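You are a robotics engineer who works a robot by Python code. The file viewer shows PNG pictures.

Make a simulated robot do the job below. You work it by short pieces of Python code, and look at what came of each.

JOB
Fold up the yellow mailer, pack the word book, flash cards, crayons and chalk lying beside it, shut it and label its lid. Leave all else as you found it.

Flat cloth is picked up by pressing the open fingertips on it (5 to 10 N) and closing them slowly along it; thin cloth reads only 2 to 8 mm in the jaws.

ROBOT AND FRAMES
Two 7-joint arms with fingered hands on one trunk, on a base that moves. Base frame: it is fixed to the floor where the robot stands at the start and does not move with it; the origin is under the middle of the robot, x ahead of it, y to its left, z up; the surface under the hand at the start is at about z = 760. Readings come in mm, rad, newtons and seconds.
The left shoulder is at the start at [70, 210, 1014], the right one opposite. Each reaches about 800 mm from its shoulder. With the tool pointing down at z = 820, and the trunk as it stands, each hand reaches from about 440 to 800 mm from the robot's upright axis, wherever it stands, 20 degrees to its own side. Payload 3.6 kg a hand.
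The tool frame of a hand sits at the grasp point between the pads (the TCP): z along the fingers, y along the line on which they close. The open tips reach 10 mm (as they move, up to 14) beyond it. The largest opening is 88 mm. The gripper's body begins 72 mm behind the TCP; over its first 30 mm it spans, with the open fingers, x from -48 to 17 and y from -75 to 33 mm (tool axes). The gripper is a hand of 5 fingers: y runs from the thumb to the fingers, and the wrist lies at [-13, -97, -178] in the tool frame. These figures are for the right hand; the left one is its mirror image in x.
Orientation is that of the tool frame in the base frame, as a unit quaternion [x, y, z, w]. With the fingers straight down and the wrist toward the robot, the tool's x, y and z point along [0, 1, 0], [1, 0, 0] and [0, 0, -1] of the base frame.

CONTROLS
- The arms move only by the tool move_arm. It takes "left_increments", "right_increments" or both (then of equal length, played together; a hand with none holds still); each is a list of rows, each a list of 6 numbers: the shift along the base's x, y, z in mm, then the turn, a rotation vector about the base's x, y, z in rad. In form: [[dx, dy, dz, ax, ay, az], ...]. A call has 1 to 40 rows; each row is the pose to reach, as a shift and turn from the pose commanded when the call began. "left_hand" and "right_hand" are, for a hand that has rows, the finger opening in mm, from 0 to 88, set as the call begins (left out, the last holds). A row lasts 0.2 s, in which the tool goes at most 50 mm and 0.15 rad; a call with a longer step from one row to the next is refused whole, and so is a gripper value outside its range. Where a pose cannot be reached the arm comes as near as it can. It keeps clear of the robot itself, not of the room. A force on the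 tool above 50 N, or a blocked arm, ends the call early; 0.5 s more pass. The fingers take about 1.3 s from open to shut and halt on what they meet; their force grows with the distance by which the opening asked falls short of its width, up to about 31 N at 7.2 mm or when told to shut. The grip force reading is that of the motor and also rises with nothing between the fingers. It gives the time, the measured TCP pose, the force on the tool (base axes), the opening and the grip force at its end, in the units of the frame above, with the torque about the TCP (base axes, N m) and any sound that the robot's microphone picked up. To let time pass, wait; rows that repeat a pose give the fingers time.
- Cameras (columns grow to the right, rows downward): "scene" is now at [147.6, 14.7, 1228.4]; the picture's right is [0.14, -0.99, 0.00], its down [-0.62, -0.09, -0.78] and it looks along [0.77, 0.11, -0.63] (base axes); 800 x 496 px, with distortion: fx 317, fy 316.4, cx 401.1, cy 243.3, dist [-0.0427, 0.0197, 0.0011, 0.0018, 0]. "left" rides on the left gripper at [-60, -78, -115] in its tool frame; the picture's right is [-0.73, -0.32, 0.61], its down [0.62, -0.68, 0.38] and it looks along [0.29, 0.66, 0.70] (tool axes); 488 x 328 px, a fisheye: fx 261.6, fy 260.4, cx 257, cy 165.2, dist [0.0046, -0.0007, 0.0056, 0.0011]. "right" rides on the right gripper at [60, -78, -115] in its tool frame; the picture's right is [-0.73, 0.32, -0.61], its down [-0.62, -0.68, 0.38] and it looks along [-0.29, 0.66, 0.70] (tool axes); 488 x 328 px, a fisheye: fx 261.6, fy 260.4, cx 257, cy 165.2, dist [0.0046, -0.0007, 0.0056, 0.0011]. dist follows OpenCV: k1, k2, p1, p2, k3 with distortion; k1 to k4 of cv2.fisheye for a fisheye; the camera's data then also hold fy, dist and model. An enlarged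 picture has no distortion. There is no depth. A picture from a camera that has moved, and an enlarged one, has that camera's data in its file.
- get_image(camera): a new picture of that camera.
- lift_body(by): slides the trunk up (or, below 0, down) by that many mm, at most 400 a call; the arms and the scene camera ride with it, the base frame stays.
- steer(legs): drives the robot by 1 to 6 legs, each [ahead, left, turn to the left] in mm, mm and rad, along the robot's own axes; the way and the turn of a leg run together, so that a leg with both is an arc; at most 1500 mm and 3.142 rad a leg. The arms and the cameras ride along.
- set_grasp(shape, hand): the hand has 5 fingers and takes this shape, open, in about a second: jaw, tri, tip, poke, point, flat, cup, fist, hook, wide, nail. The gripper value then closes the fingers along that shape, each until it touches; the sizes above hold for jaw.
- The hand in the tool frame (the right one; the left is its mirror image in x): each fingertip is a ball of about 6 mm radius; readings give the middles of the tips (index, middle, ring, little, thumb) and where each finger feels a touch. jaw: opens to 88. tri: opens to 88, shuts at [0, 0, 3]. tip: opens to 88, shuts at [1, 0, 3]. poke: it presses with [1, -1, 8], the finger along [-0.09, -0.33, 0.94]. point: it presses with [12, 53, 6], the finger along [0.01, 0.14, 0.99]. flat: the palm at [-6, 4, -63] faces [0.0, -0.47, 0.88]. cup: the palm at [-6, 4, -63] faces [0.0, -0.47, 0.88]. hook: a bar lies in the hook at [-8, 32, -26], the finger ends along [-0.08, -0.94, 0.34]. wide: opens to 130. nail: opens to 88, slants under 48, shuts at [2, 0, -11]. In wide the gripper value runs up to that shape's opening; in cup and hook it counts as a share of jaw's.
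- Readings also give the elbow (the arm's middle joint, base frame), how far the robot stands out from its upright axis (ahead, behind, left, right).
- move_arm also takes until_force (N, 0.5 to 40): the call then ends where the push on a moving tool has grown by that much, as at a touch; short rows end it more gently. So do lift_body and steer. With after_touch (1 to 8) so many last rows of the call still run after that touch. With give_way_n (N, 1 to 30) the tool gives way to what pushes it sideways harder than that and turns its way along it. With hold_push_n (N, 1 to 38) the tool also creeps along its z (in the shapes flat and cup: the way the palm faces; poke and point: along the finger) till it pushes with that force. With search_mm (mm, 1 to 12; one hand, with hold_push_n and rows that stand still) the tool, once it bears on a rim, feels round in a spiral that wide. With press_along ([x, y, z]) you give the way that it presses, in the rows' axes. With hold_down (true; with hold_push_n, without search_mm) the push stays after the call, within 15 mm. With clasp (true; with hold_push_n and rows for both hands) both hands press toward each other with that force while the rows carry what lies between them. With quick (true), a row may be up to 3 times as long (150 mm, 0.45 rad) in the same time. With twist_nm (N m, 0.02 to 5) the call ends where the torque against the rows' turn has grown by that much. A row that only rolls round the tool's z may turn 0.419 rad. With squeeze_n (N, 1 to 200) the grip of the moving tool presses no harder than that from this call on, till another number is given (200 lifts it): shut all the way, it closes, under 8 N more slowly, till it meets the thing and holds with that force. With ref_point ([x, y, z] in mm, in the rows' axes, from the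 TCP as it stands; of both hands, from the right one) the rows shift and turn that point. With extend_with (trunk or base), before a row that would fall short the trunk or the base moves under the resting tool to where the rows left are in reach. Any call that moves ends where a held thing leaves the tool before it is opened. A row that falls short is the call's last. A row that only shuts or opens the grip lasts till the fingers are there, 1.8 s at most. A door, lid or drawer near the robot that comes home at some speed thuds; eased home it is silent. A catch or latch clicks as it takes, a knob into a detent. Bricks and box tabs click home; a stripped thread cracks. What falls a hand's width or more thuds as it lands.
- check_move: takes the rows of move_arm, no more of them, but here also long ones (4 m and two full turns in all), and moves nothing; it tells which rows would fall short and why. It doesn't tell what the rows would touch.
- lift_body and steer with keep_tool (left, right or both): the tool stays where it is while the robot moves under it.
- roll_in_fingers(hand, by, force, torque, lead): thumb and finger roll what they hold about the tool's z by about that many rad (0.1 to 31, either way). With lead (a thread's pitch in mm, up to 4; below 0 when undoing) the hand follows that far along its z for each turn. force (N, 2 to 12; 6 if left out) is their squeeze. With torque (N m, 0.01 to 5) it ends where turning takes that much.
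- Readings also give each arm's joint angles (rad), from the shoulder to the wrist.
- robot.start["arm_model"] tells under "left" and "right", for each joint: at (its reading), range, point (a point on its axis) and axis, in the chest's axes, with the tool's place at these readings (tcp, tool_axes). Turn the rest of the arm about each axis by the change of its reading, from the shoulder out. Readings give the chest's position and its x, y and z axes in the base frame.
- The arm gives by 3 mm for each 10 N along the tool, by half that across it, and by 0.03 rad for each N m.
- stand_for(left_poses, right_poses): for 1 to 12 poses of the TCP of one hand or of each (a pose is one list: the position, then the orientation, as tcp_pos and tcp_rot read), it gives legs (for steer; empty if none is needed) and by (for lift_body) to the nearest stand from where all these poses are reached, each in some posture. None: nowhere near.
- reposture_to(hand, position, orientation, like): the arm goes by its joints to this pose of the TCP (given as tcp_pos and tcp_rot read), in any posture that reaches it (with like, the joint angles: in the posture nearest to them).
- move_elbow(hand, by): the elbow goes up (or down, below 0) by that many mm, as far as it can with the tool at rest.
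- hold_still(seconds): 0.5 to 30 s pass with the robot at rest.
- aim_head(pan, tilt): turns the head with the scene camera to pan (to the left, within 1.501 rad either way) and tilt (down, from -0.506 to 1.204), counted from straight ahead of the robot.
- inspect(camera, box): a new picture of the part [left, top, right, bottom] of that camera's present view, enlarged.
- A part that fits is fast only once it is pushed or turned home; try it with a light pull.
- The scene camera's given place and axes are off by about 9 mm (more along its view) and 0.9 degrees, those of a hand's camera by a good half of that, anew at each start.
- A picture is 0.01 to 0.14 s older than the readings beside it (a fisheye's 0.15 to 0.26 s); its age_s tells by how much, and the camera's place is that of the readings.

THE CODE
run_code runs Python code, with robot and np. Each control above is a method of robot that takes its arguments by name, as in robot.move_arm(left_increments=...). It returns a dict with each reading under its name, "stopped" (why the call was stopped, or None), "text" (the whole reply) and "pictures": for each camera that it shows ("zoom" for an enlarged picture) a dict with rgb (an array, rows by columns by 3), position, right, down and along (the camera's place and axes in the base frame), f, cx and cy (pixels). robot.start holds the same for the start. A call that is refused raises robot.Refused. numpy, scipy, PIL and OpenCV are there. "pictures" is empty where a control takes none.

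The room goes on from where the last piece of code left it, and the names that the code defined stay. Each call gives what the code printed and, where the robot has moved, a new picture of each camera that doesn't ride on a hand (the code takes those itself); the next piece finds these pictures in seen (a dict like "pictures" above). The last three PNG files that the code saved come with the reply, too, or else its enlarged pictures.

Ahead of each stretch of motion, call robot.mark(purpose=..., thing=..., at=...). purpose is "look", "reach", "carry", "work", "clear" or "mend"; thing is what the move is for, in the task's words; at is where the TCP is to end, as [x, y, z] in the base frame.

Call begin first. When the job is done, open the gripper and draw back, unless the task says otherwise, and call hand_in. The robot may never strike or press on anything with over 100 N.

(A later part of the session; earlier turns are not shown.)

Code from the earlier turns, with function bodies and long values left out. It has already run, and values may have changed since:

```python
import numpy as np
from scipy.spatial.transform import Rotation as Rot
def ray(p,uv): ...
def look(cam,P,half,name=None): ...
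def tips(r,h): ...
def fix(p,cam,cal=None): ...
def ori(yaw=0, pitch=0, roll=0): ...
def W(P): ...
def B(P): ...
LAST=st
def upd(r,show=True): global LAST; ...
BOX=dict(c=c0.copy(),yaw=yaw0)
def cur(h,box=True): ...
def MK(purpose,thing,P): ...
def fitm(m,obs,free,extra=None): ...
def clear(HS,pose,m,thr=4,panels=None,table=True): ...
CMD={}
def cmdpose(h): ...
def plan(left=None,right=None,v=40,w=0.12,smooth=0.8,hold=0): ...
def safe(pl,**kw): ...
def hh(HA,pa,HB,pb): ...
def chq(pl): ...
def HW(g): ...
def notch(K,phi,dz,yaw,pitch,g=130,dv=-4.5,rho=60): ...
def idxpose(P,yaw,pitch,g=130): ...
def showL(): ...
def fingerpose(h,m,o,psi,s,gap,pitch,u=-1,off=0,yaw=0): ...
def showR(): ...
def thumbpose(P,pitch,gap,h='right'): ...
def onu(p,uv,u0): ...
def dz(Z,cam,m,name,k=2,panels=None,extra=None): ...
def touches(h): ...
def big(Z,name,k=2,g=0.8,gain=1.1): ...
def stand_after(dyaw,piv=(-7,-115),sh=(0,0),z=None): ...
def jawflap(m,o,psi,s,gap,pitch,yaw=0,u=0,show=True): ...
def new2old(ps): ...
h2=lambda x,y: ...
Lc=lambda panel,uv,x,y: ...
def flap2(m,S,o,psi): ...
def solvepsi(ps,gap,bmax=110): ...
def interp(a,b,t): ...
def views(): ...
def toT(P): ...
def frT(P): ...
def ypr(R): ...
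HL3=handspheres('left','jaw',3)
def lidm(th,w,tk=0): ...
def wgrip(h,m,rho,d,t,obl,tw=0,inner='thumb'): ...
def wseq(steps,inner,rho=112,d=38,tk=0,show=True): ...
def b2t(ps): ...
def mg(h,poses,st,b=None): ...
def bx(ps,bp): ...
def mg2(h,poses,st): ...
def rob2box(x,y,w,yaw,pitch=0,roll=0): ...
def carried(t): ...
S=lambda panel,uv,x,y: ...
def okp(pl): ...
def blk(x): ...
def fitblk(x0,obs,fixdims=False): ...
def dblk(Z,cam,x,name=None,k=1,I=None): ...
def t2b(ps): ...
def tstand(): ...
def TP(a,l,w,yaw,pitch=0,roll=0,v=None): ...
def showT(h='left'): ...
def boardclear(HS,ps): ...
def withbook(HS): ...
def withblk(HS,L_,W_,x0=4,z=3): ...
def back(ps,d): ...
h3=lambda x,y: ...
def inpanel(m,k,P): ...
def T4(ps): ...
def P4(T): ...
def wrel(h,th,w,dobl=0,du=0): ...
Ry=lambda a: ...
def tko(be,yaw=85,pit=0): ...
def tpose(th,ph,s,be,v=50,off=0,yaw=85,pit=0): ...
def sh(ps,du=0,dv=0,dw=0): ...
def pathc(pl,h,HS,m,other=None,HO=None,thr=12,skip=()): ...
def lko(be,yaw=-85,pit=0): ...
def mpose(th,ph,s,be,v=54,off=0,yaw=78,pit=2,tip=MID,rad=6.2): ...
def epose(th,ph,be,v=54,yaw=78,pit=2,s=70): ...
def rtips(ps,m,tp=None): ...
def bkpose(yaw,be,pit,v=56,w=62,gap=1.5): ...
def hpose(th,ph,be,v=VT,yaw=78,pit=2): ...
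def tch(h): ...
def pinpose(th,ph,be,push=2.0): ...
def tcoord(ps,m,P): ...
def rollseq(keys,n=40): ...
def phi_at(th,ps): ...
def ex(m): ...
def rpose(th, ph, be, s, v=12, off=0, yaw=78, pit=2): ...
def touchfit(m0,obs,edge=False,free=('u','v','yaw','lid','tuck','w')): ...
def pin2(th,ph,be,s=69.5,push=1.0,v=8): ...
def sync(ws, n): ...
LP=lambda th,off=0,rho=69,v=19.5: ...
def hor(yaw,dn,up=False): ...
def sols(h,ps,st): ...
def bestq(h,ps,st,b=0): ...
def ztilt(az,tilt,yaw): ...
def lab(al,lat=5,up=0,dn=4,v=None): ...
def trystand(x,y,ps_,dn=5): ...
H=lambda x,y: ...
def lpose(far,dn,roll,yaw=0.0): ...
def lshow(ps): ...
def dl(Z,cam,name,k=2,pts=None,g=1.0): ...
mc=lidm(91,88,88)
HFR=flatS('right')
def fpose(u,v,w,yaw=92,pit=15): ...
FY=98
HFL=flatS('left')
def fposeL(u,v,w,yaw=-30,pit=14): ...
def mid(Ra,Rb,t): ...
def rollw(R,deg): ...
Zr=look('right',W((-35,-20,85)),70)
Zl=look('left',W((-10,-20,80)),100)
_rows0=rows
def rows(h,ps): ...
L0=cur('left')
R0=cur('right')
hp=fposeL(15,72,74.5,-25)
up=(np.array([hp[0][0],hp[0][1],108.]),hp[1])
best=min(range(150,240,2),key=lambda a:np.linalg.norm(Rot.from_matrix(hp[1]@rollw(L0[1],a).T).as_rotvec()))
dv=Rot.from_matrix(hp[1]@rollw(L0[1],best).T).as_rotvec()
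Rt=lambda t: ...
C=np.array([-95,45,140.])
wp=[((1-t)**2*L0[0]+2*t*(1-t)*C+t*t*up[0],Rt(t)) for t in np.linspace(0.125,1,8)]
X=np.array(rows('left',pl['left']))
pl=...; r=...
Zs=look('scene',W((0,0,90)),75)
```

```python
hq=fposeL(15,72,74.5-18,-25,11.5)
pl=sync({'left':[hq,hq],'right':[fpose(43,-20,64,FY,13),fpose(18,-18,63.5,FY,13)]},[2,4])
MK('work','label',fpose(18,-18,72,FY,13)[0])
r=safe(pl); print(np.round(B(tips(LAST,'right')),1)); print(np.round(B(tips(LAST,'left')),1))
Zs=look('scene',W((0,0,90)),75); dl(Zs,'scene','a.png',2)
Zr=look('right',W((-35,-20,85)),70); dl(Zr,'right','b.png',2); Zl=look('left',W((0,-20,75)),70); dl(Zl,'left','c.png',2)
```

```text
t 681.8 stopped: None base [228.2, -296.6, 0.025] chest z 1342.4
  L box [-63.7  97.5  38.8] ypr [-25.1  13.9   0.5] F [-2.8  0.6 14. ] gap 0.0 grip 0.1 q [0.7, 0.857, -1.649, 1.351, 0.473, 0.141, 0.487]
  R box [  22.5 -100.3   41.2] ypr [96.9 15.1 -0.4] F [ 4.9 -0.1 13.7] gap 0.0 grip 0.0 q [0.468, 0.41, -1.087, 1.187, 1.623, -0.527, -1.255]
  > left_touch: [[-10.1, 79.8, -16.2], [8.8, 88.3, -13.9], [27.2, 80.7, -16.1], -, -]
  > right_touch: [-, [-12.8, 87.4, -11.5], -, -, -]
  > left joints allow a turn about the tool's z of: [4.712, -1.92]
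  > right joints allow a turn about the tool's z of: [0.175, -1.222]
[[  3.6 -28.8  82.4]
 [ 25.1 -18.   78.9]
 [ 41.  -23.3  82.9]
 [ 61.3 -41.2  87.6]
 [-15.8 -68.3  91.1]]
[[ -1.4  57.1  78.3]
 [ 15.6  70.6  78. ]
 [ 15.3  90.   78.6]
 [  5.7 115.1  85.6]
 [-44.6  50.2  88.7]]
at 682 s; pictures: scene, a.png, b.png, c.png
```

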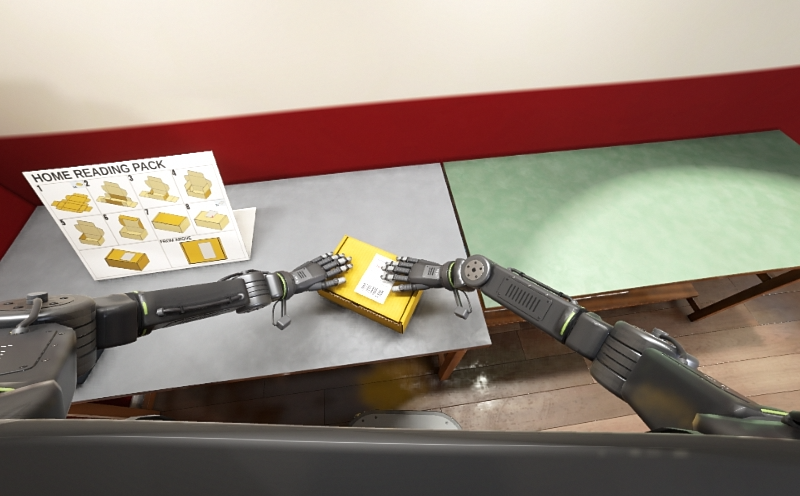

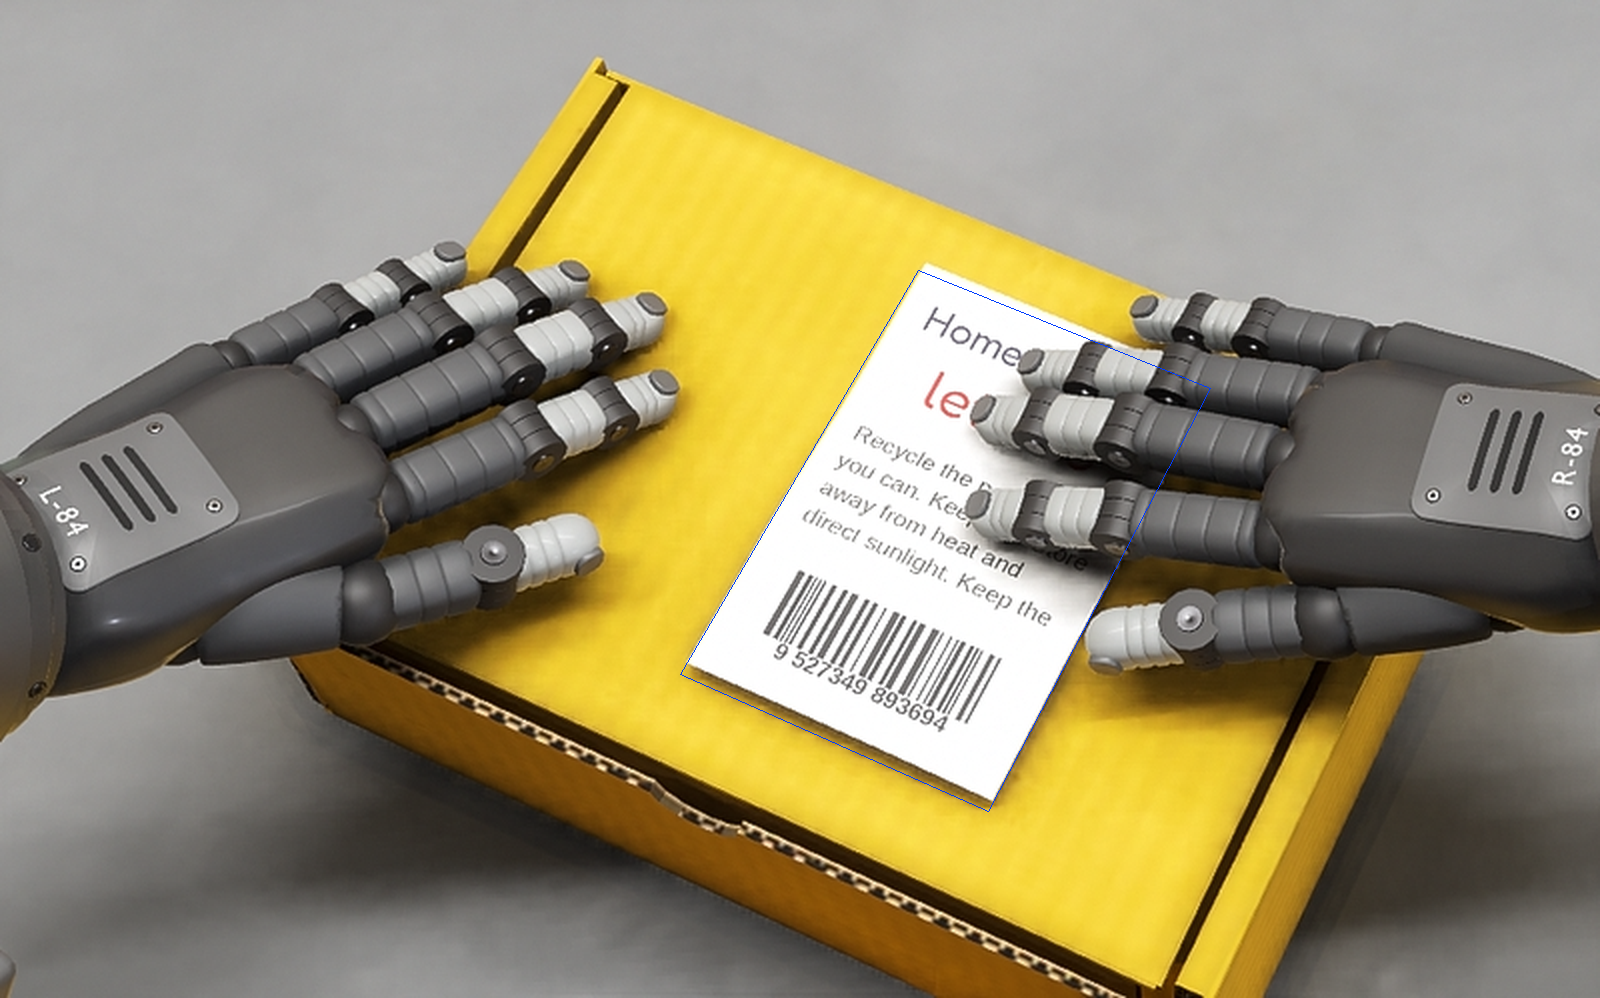

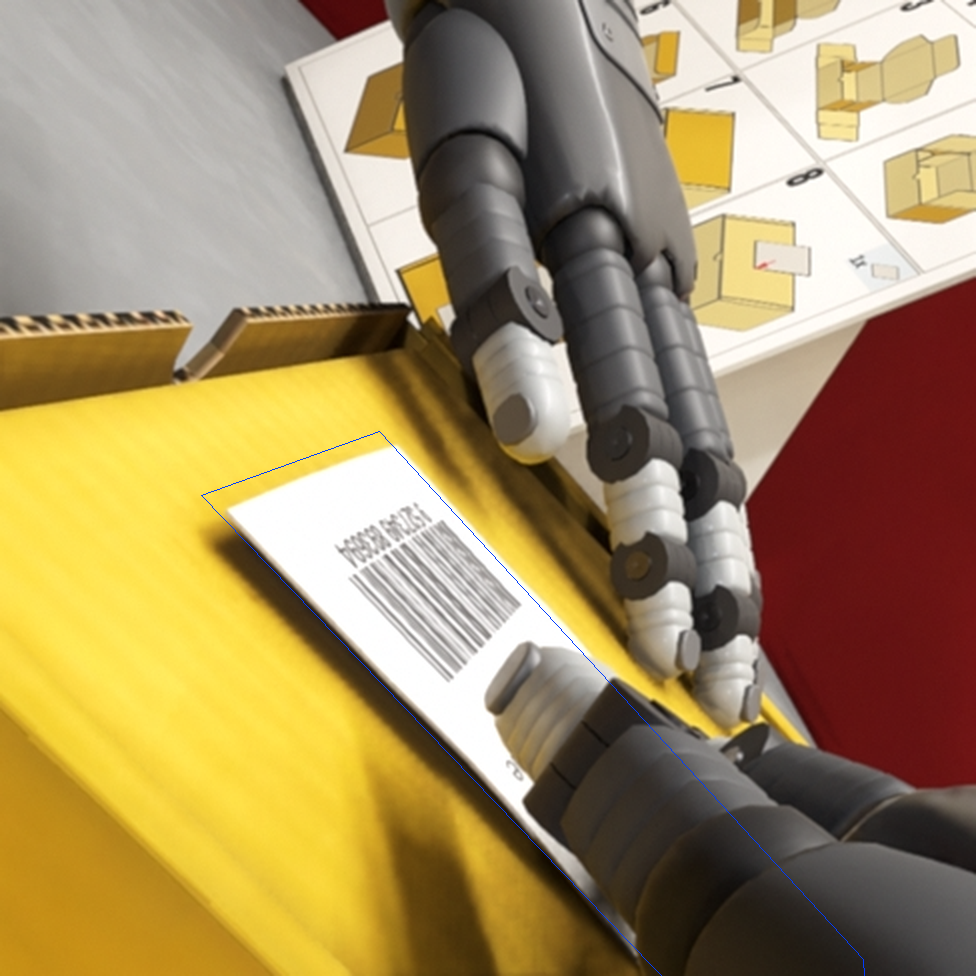

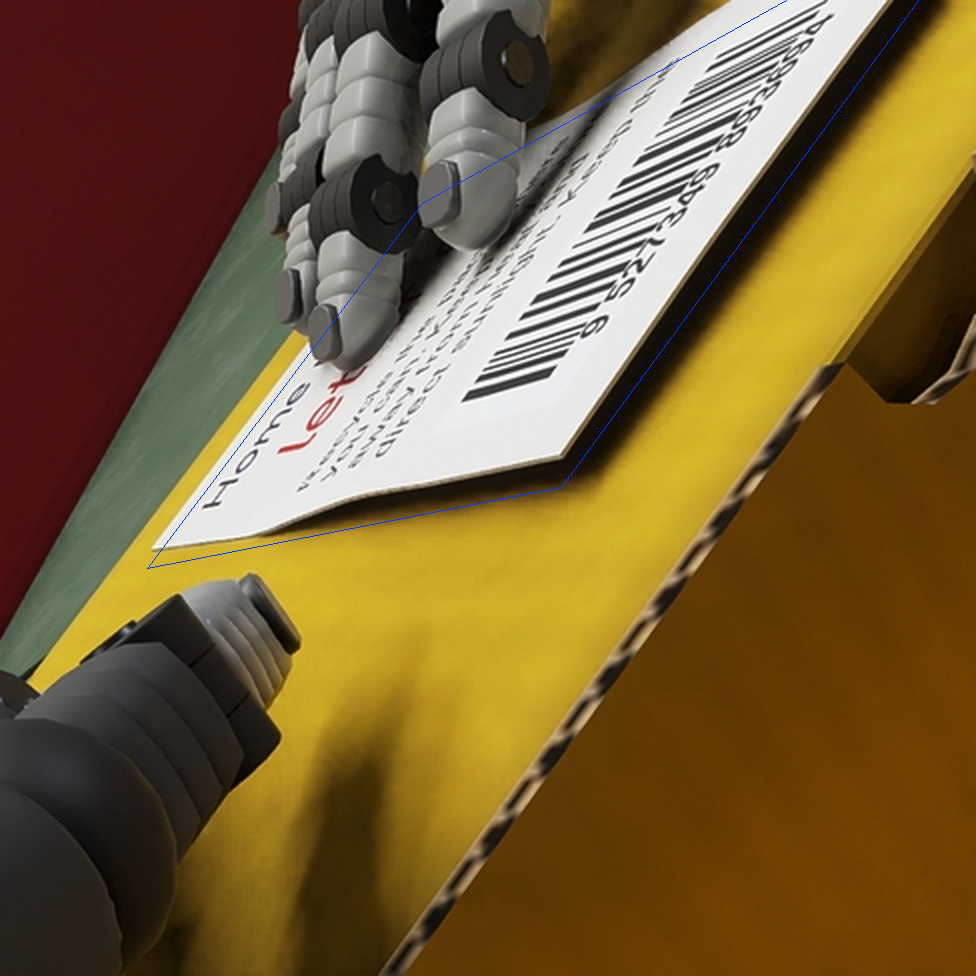

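```python
pl=sync({'right':[fpose(-50,-19,63,FY,13)]},[7])
MK('work','label',fpose(-50,-19,72,FY,13)[0])
r=safe(pl); print(np.round(B(tips(LAST,'right')),1))
Zs=look('scene',W((0,0,90)),75); dl(Zs,'scene','a.png',2)
Zr=look('right',W((-35,-20,75)),90); big(Zr,'b.png',2,1.0,1.0); Zl=look('left',W((0,-20,75)),70); big(Zl,'c.png',2,1.0,1.0)
```

```text
t 683.9 stopped: None base [228.2, -296.6, 0.025] chest z 1342.4
  L box [-63.3  97.4  39.2] ypr [-25.1  14.    0.6] F [-1.6 -0.2 14.2] gap 80.6 grip 0.0 q [0.698, 0.857, -1.646, 1.353, 0.473, 0.141, 0.485]
  R box [ -47.4 -102.6   38.6] ypr [97.3 14.3 -0.1] F [ 3.1 -0.1  8.1] gap 0.0 grip 0.0 q [0.387, 0.471, -1.19, 1.412, 1.295, -0.412, -0.899]
  > left_touch: [[-9.4, 79.5, -15.3], [8.7, 88.9, -13.9], [27.1, 80.6, -16.2], -, -]
  > right_touch: [-, [-10.6, 87.4, -11.6], -, -, -]
  > right joints allow a turn about the tool's z of: [1.047, -2.967]
[[-66.6 -30.5  78.7]
 [-47.7 -20.4  76. ]
 [-29.2 -24.8  79. ]
 [ -8.8 -42.5  83.9]
 [-85.7 -70.1  88.1]]
at 684 s; pictures: scene, a.png, b.png, c.png
```

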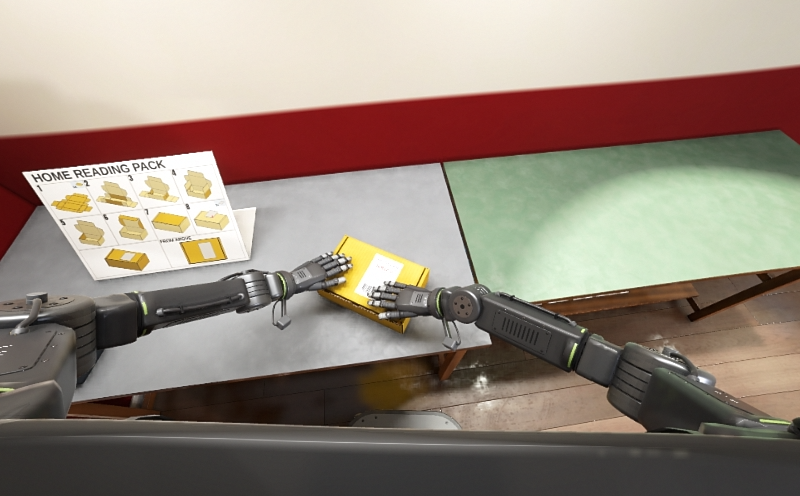

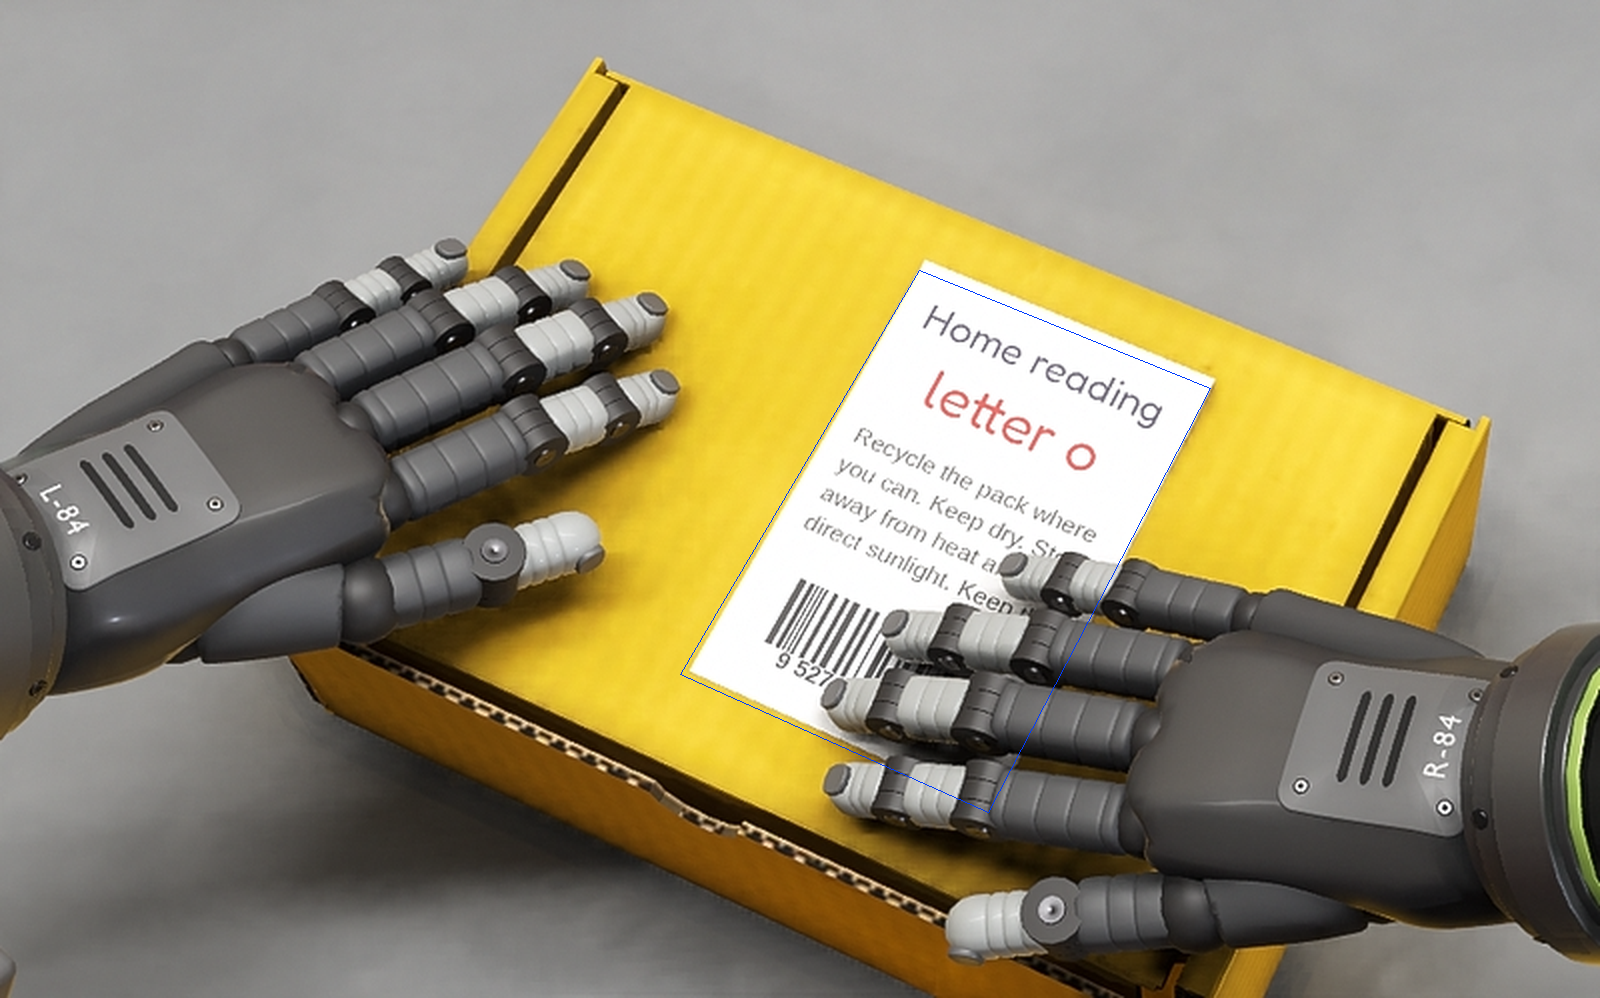

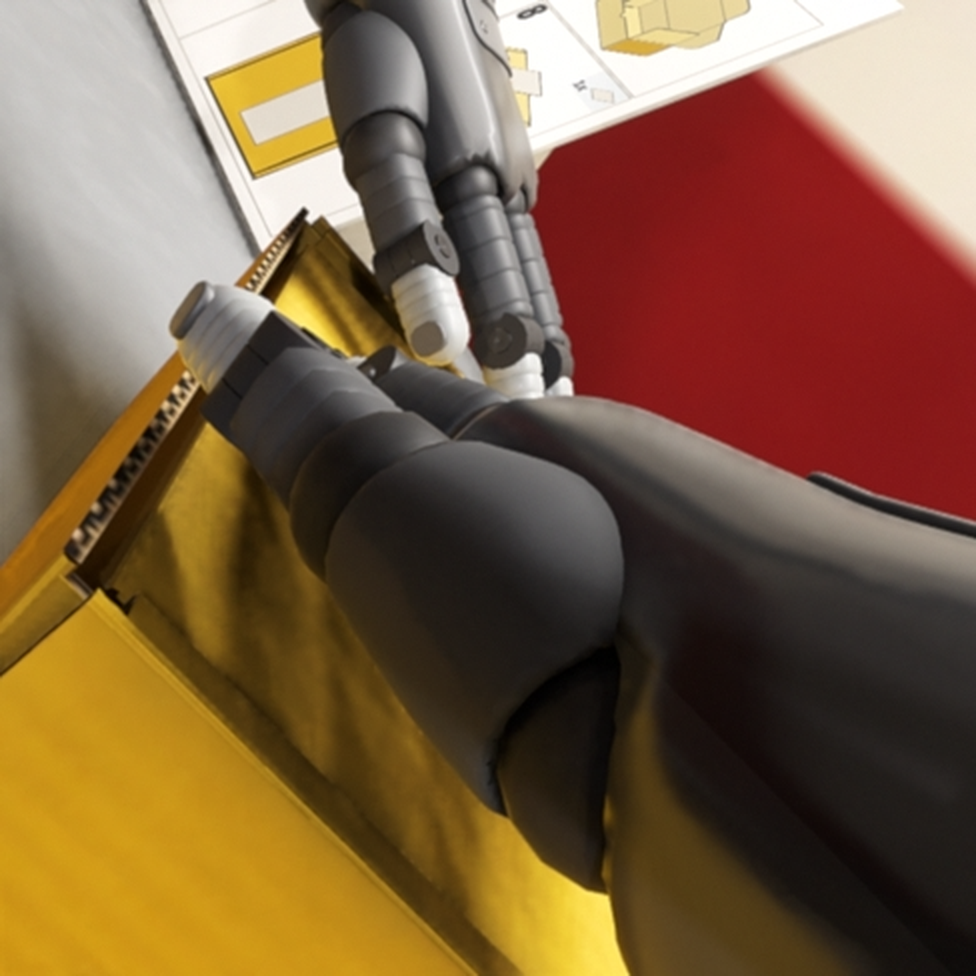

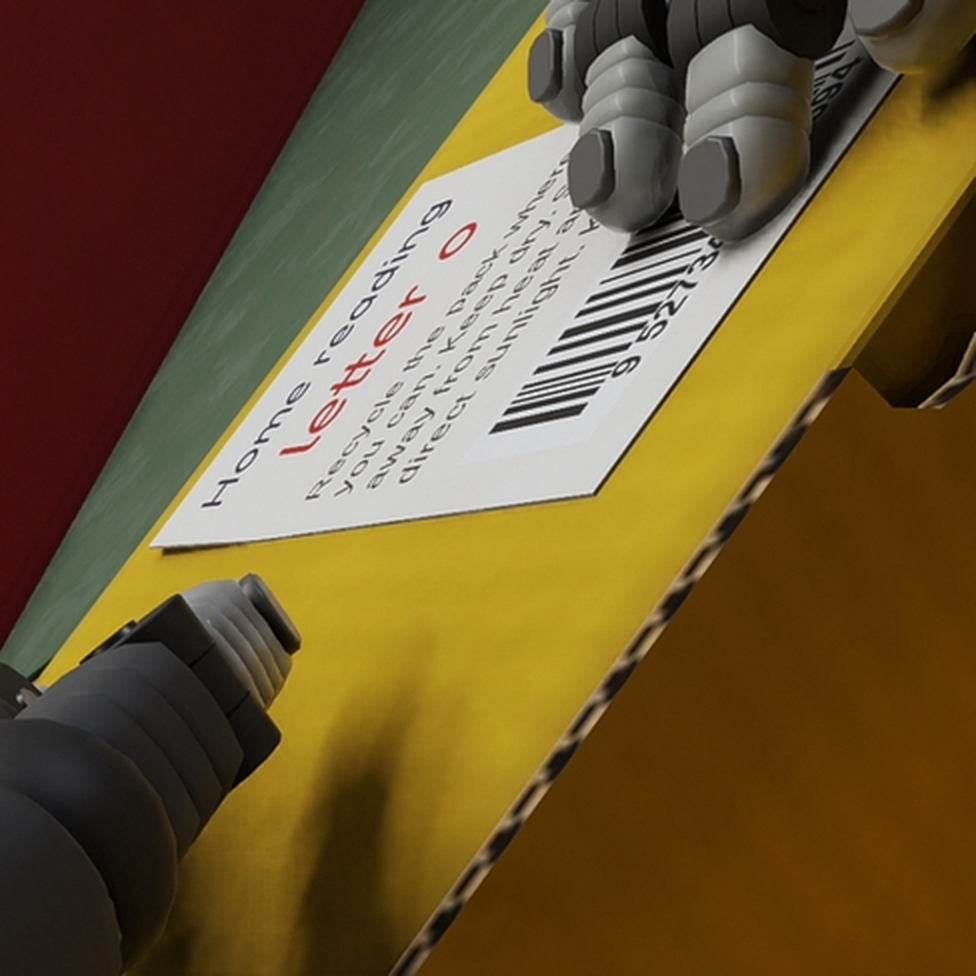

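```python
def wp_(u,v): return fpose(u,v,63.5+(u+50)*0.03,FY,13)
pts=[(-49,11),(53,11),(53,-51),(-51,-51),(-51,-34)]
pl=plan(right=[wp_(*p) for p in pts],v=14,w=0.1,smooth=0.35); print(len(pl['right']))
print(min(hh(HFL,cur('left'),HFR,ps)[0] for ps in pl['right']))
MK('work','label',fpose(-51,-34,72,FY,13)[0])
r=safe(pl); print(np.round(B(tips(LAST,'right')),1))
Zs=look('scene',W((0,0,90)),75); dl(Zs,'scene','a.png',2)
Zl=look('left',W((0,-20,75)),70); big(Zl,'c.png',2,1.0,1.0)
```

```text
24
31
t 689.3 stopped: None base [228.1, -296.6, 0.025] chest z 1343.4
  L box [-63.   96.3  39.2] ypr [-25.1  14.    0.6] F [-0.9  0.6 14.9] gap 0.1 grip 0.1 q [0.698, 0.853, -1.648, 1.346, 0.473, 0.147, 0.487]
  R box [ -51.3 -118.6   38.5] ypr [97.8 14.5 -0.2] F [ 1.1 -3.8  9.6] gap 0.0 grip 0.1 q [0.365, 0.506, -1.185, 1.438, 1.335, -0.407, -0.949]
  > left_touch: [-, [8.6, 88.7, -14.0], [27.7, 79.9, -15.4], -, -]
  > right_touch: [-, [-3.5, 86.7, -12.9], [-26.3, 80.4, -15.2], -, -]
  > right joints allow a turn about the tool's z of: [1.047, -3.491]
[[-71.1 -47.   78.9]
 [-58.9 -37.   74.7]
 [-34.6 -41.6  78.1]
 [-13.3 -58.5  84.2]
 [-90.  -86.7  88.1]]
at 689 s; pictures: scene, a.png, c.png
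```

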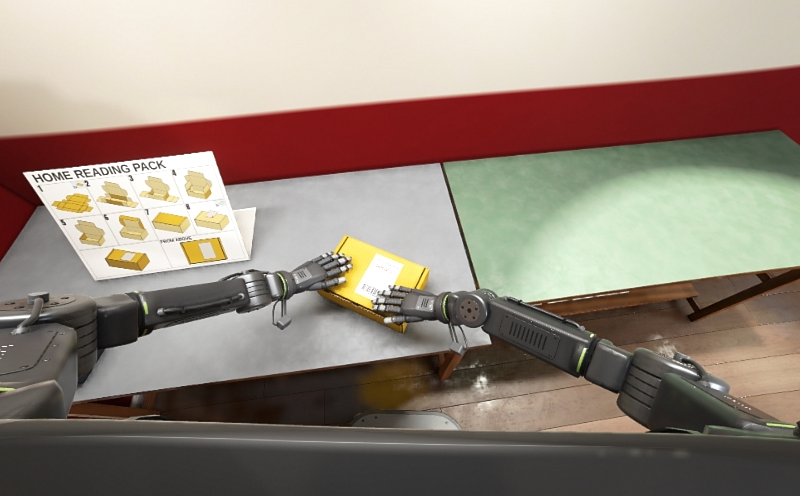

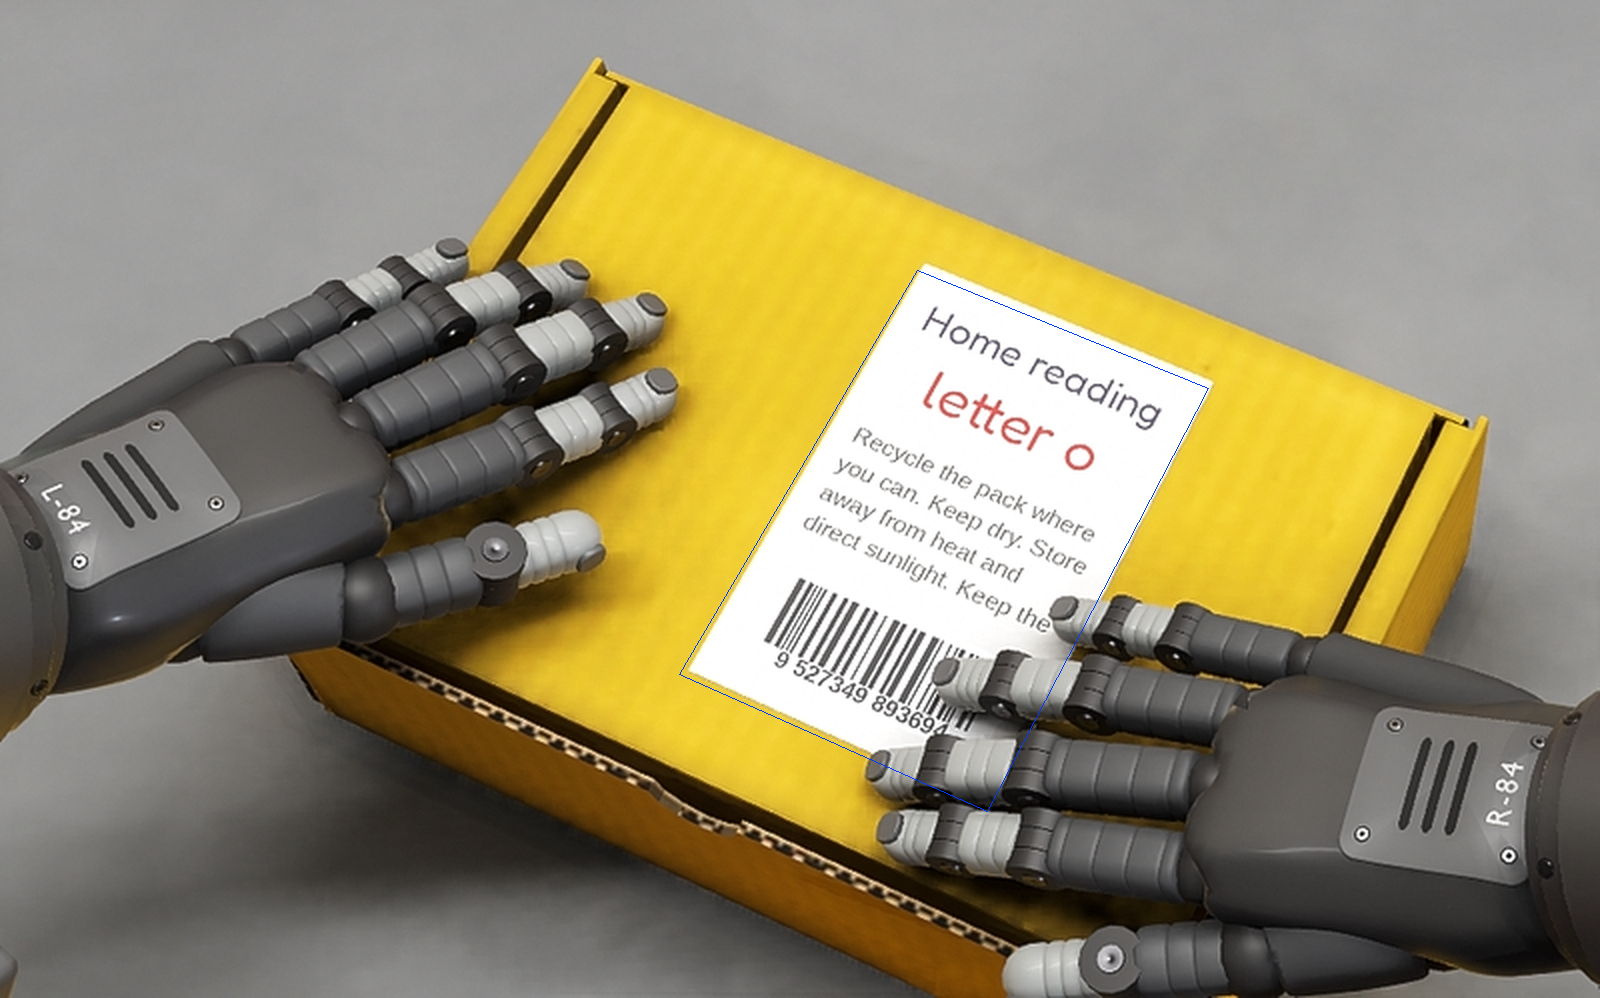

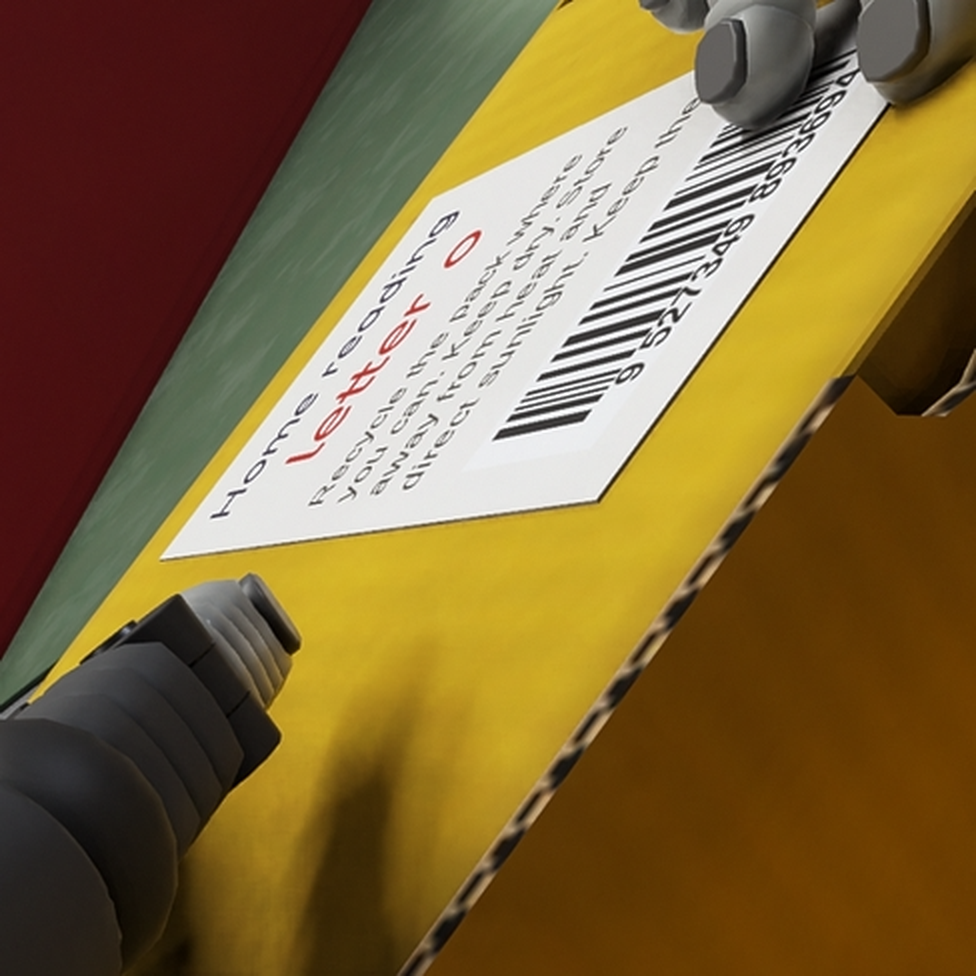

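```python
L0=cmdpose('left'); R0=cmdpose('right')
La=fposeL(15,72,74.5+8,-25,13); Lb=fposeL(-20,135,74.5+45,-25,12)
Ra=fpose(-51,-36,74.5+8,FY,13); Rb=fpose(-30,-125,74.5+45,90,12)
pl=plan(left=[(*La,12),Lb],right=[(*Ra,12),Rb],v=25,w=0.1,smooth=0.5)
print(min(min(clear(HFL,ps,mc,90).values()) for ps in pl['left'][3:]),min(min(clear(HFR,ps,mc,90).values()) for ps in pl['right'][3:]))
MK('clear','yellow mailer',Rb[0])
r=safe(pl)
Zs=look('scene',W((0,0,60)),75); big(Zs,'a.png',2,1.2,1.0)
Zr=look('right',W((0,-20,75)),60); big(Zr,'b.png',2,1.2,1.0); Zl=look('left',W((0,-20,75)),60); big(Zl,'c.png',2,1.0,1.0)
```

```text
16.0 20.6
t 692.5 stopped: None base [228.2, -296.6, 0.025] chest z 1343.0
  L box [-99.6 161.6  95.5] ypr [-25.1  12.3   0.1] F [0.9 0.2 0.1] gap 80.5 grip 0.1 q [0.983, 1.082, -1.934, 1.52, 0.435, 0.209, 0.642]
  R box [ -39.6 -209.5   91.7] ypr [90.3 12.1 -0.1] F [-0.5 -0.1  0.3] gap 0.0 grip 0.0 q [0.208, 0.833, -1.04, 1.84, 1.037, -0.429, -0.543]
  > left joints allow a turn about the tool's z of: [4.538, -0.175]
  > right joints allow a turn about the tool's z of: [1.396, -4.189]
at 692 s; pictures: scene, a.png, b.png, c.png
```

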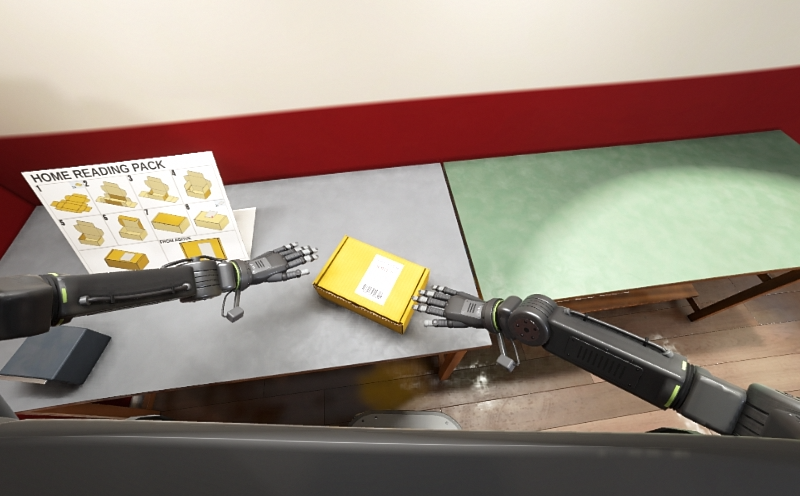

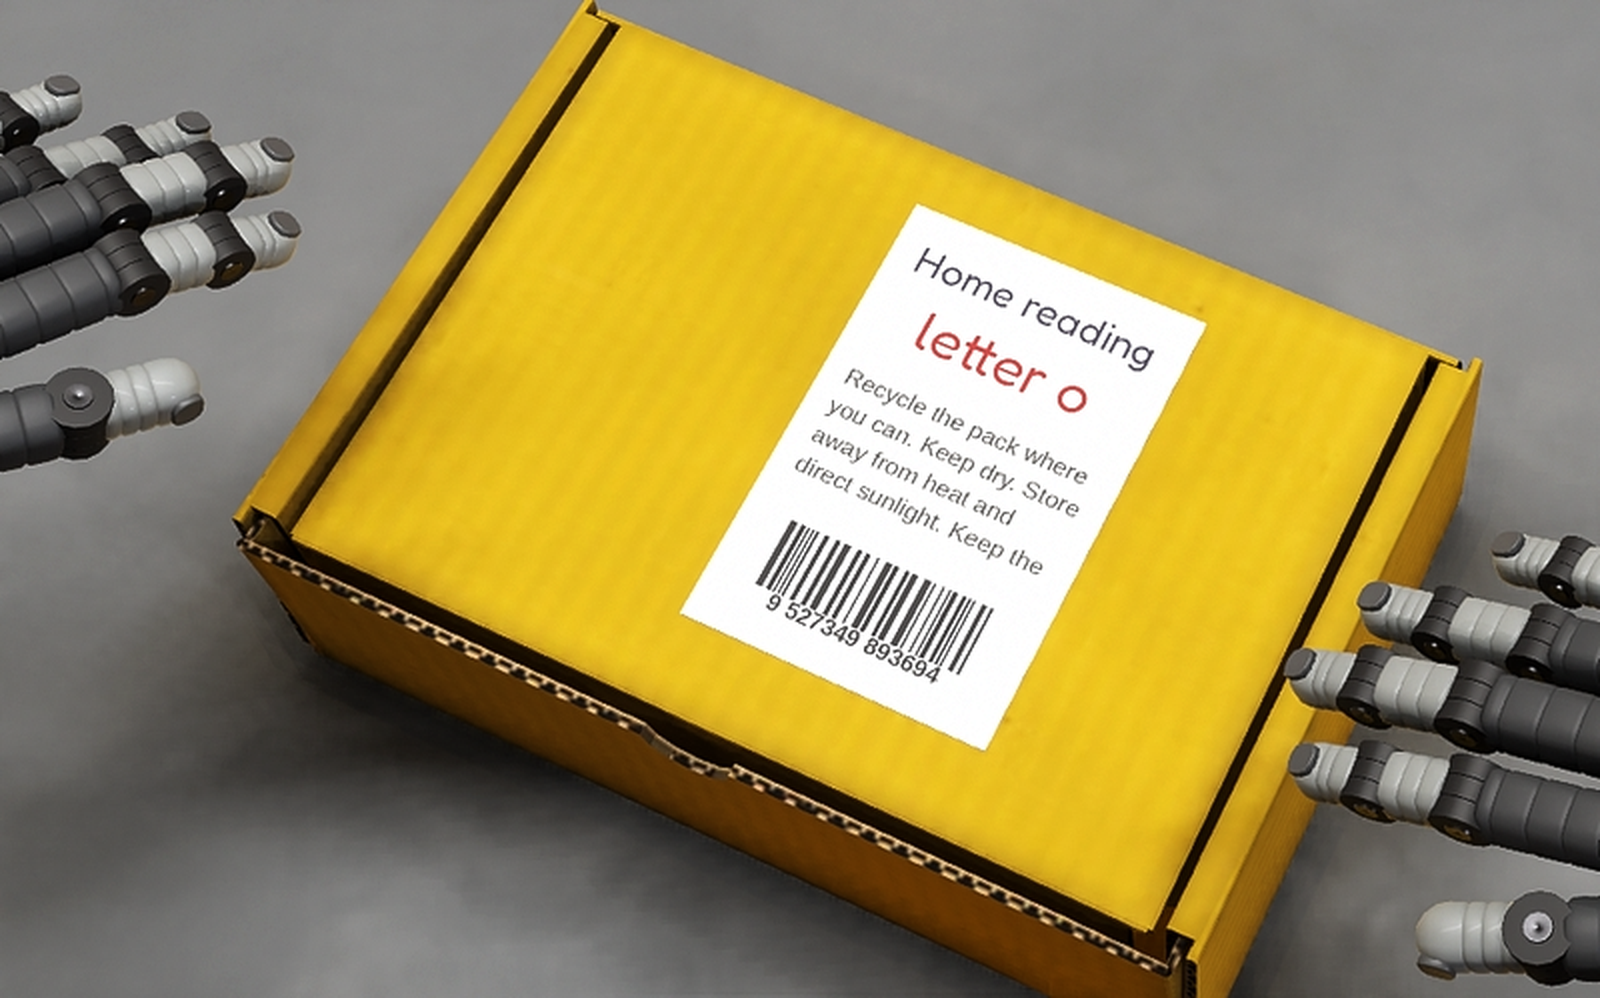

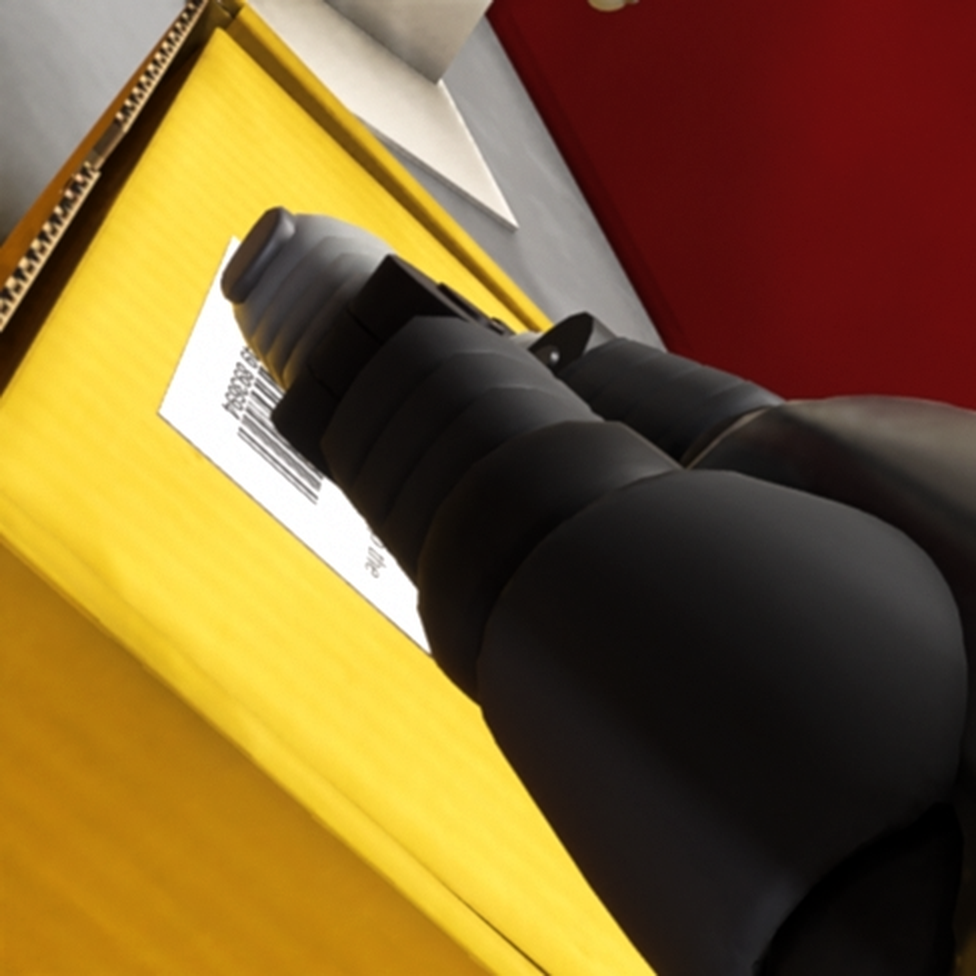

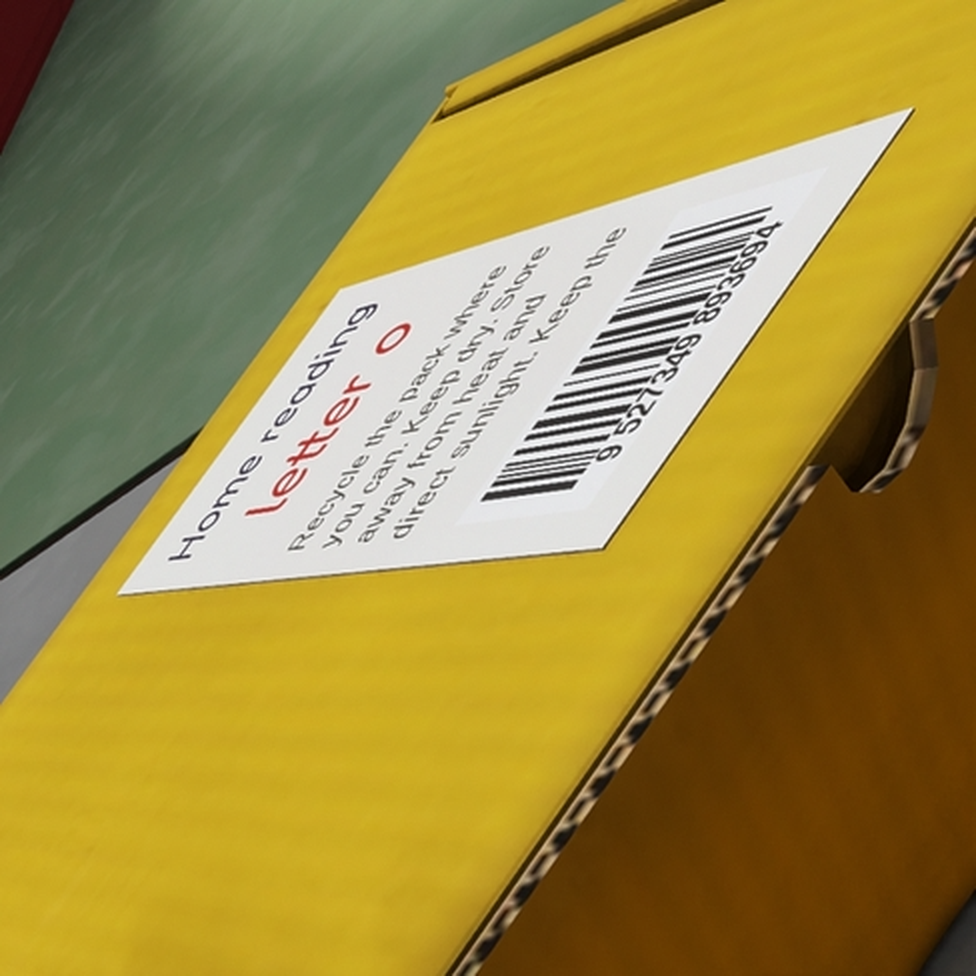

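```python
obs=[('scene',Zs,'oR',(78,-194,-3),H(1482,361)),('scene',Zs,'oL',(-78,194,-3),H(234,520)),('scene',Zs,'lid',(301.5,107.5,-2),H(291,537)),('scene',Zs,'lid',(301.5,-107.5,-2),H(1152,931))]
m1=fitm(lidm(91,88,88),obs,['u','v','yaw','lid'])
qs=fix(Zs,'scene'); P=[]
for px in [H(917,203),H(1207,324),H(986,751),H(680,613)]:
    d=ray(qs,px)[0]; t=(BOX['c'][2]+74-qs['position'][2])/d[2]; P.append(B(qs['position']+t*d)-[m1['u'],m1['v'],0])
P=np.array(P); print(np.round(P,1),'centre',np.round(P.mean(0),1),'yaw',np.degrees(np.arctan2(*((P[0]+P[1]-P[2]-P[3])[[1,0]])))-m1['yaw'])
L0=cur('left'); R0=cur('right')
Le=(np.array([-185,185,185.]),ori(-15,15,0)); Re=(np.array([-110,-290,185.]),tko(0,70,15))
pl=plan(left=[Le],right=[Re],v=30,w=0.1,smooth=0.6); chq(pl)
print(np.round(toT(W(Le[0]))),np.round(toT(W(Re[0]))))
```

```text
{'u': -0.9, 'v': -0.3, 'yaw': -0.2, 'lid': 92.2} res mm [-0.   0.4 -0.8  0.3  0.8 -0.2  0.1 -0.4]
[[ 61.2  18.1  74. ]
 [ 60.5 -58.3  74. ]
 [-54.7 -58.7  74. ]
 [-54.4  17.4  74. ]] centre [  3.2 -20.4  74. ] yaw 0.4569225518799207
every row is in reach
[128.  88. 185.] [ -66. -352.  185.]
at 692 s; pictures: scene
```

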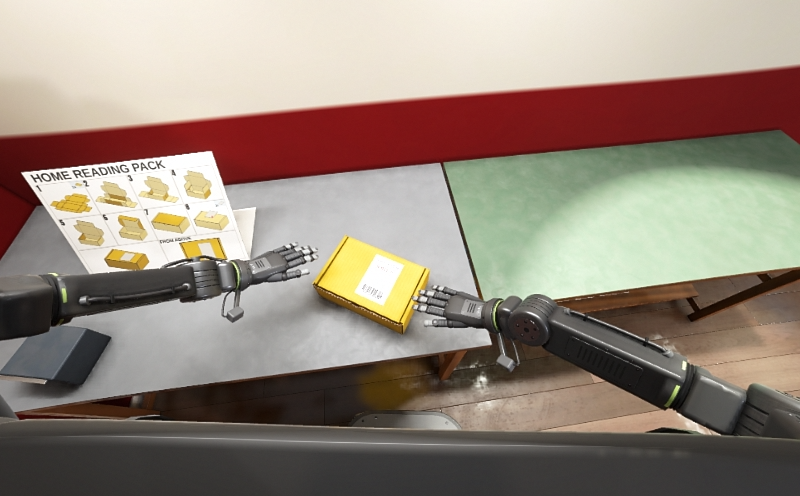

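```python
print([boardclear(HFL,ps) for ps in pl['left'][::2]])
MK('clear','yellow mailer',Re[0])
r=safe(pl)
r=robot.set_grasp(shape='jaw',hand='left'); r=robot.set_grasp(shape='jaw',hand='right'); upd(r)
Zs=look('scene',W((0,0,50)),80); big(Zs,'a.png',2,1.1,1.0)
Zr=look('right',W((0,0,50)),90); big(Zr,'b.png',2,0.9,1.0); Zl=look('left',W((0,0,50)),90); big(Zl,'c.png',2,0.9,1.0)
```

```text
[(195, 'little'), (199, 'little_tip'), (214, 'little_tip'), (225, 'little_tip')]
t 694.4 stopped: None base [228.2, -296.6, 0.025] chest z 1343.0
  L box [-185.8  183.9  186.7] ypr [-15.1  14.9  -0. ] F [-0.1 -0.6  0.3] gap 80.5 grip 0.0 q [0.73, 1.531, -1.62, 1.943, 0.682, 0.14, 0.384]
  R box [-110.2 -289.   185.3] ypr [69.9 14.8 -0. ] F [0.4 0.9 0.4] gap 0.0 grip 0.2 q [-0.674, 0.929, -0.372, 2.417, 0.278, -0.482, 0.117]
  > left joints allow a turn about the tool's z of: [0.0, 0.0]
  > right joints allow a turn about the tool's z of: [1.047, -4.014]
t 696.2 stopped: None base [228.2, -296.5, 0.025] chest z 1343.0
  L box [-186.1  183.8  186.5] ypr [-15.1  14.9  -0. ] F [ 1.4  0.1 -0.6] gap 80.7 grip 0.0 q [0.731, 1.531, -1.62, 1.943, 0.679, 0.14, 0.386]
  R box [-110.4 -289.1  185.3] ypr [69.7 14.7  0. ] F [ 0.1  0.1 -0.5] gap 82.0 grip 0.1 q [-0.674, 0.929, -0.372, 2.417, 0.278, -0.483, 0.117]
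at 698 s; pictures: scene, a.png, b.png, c.png
```

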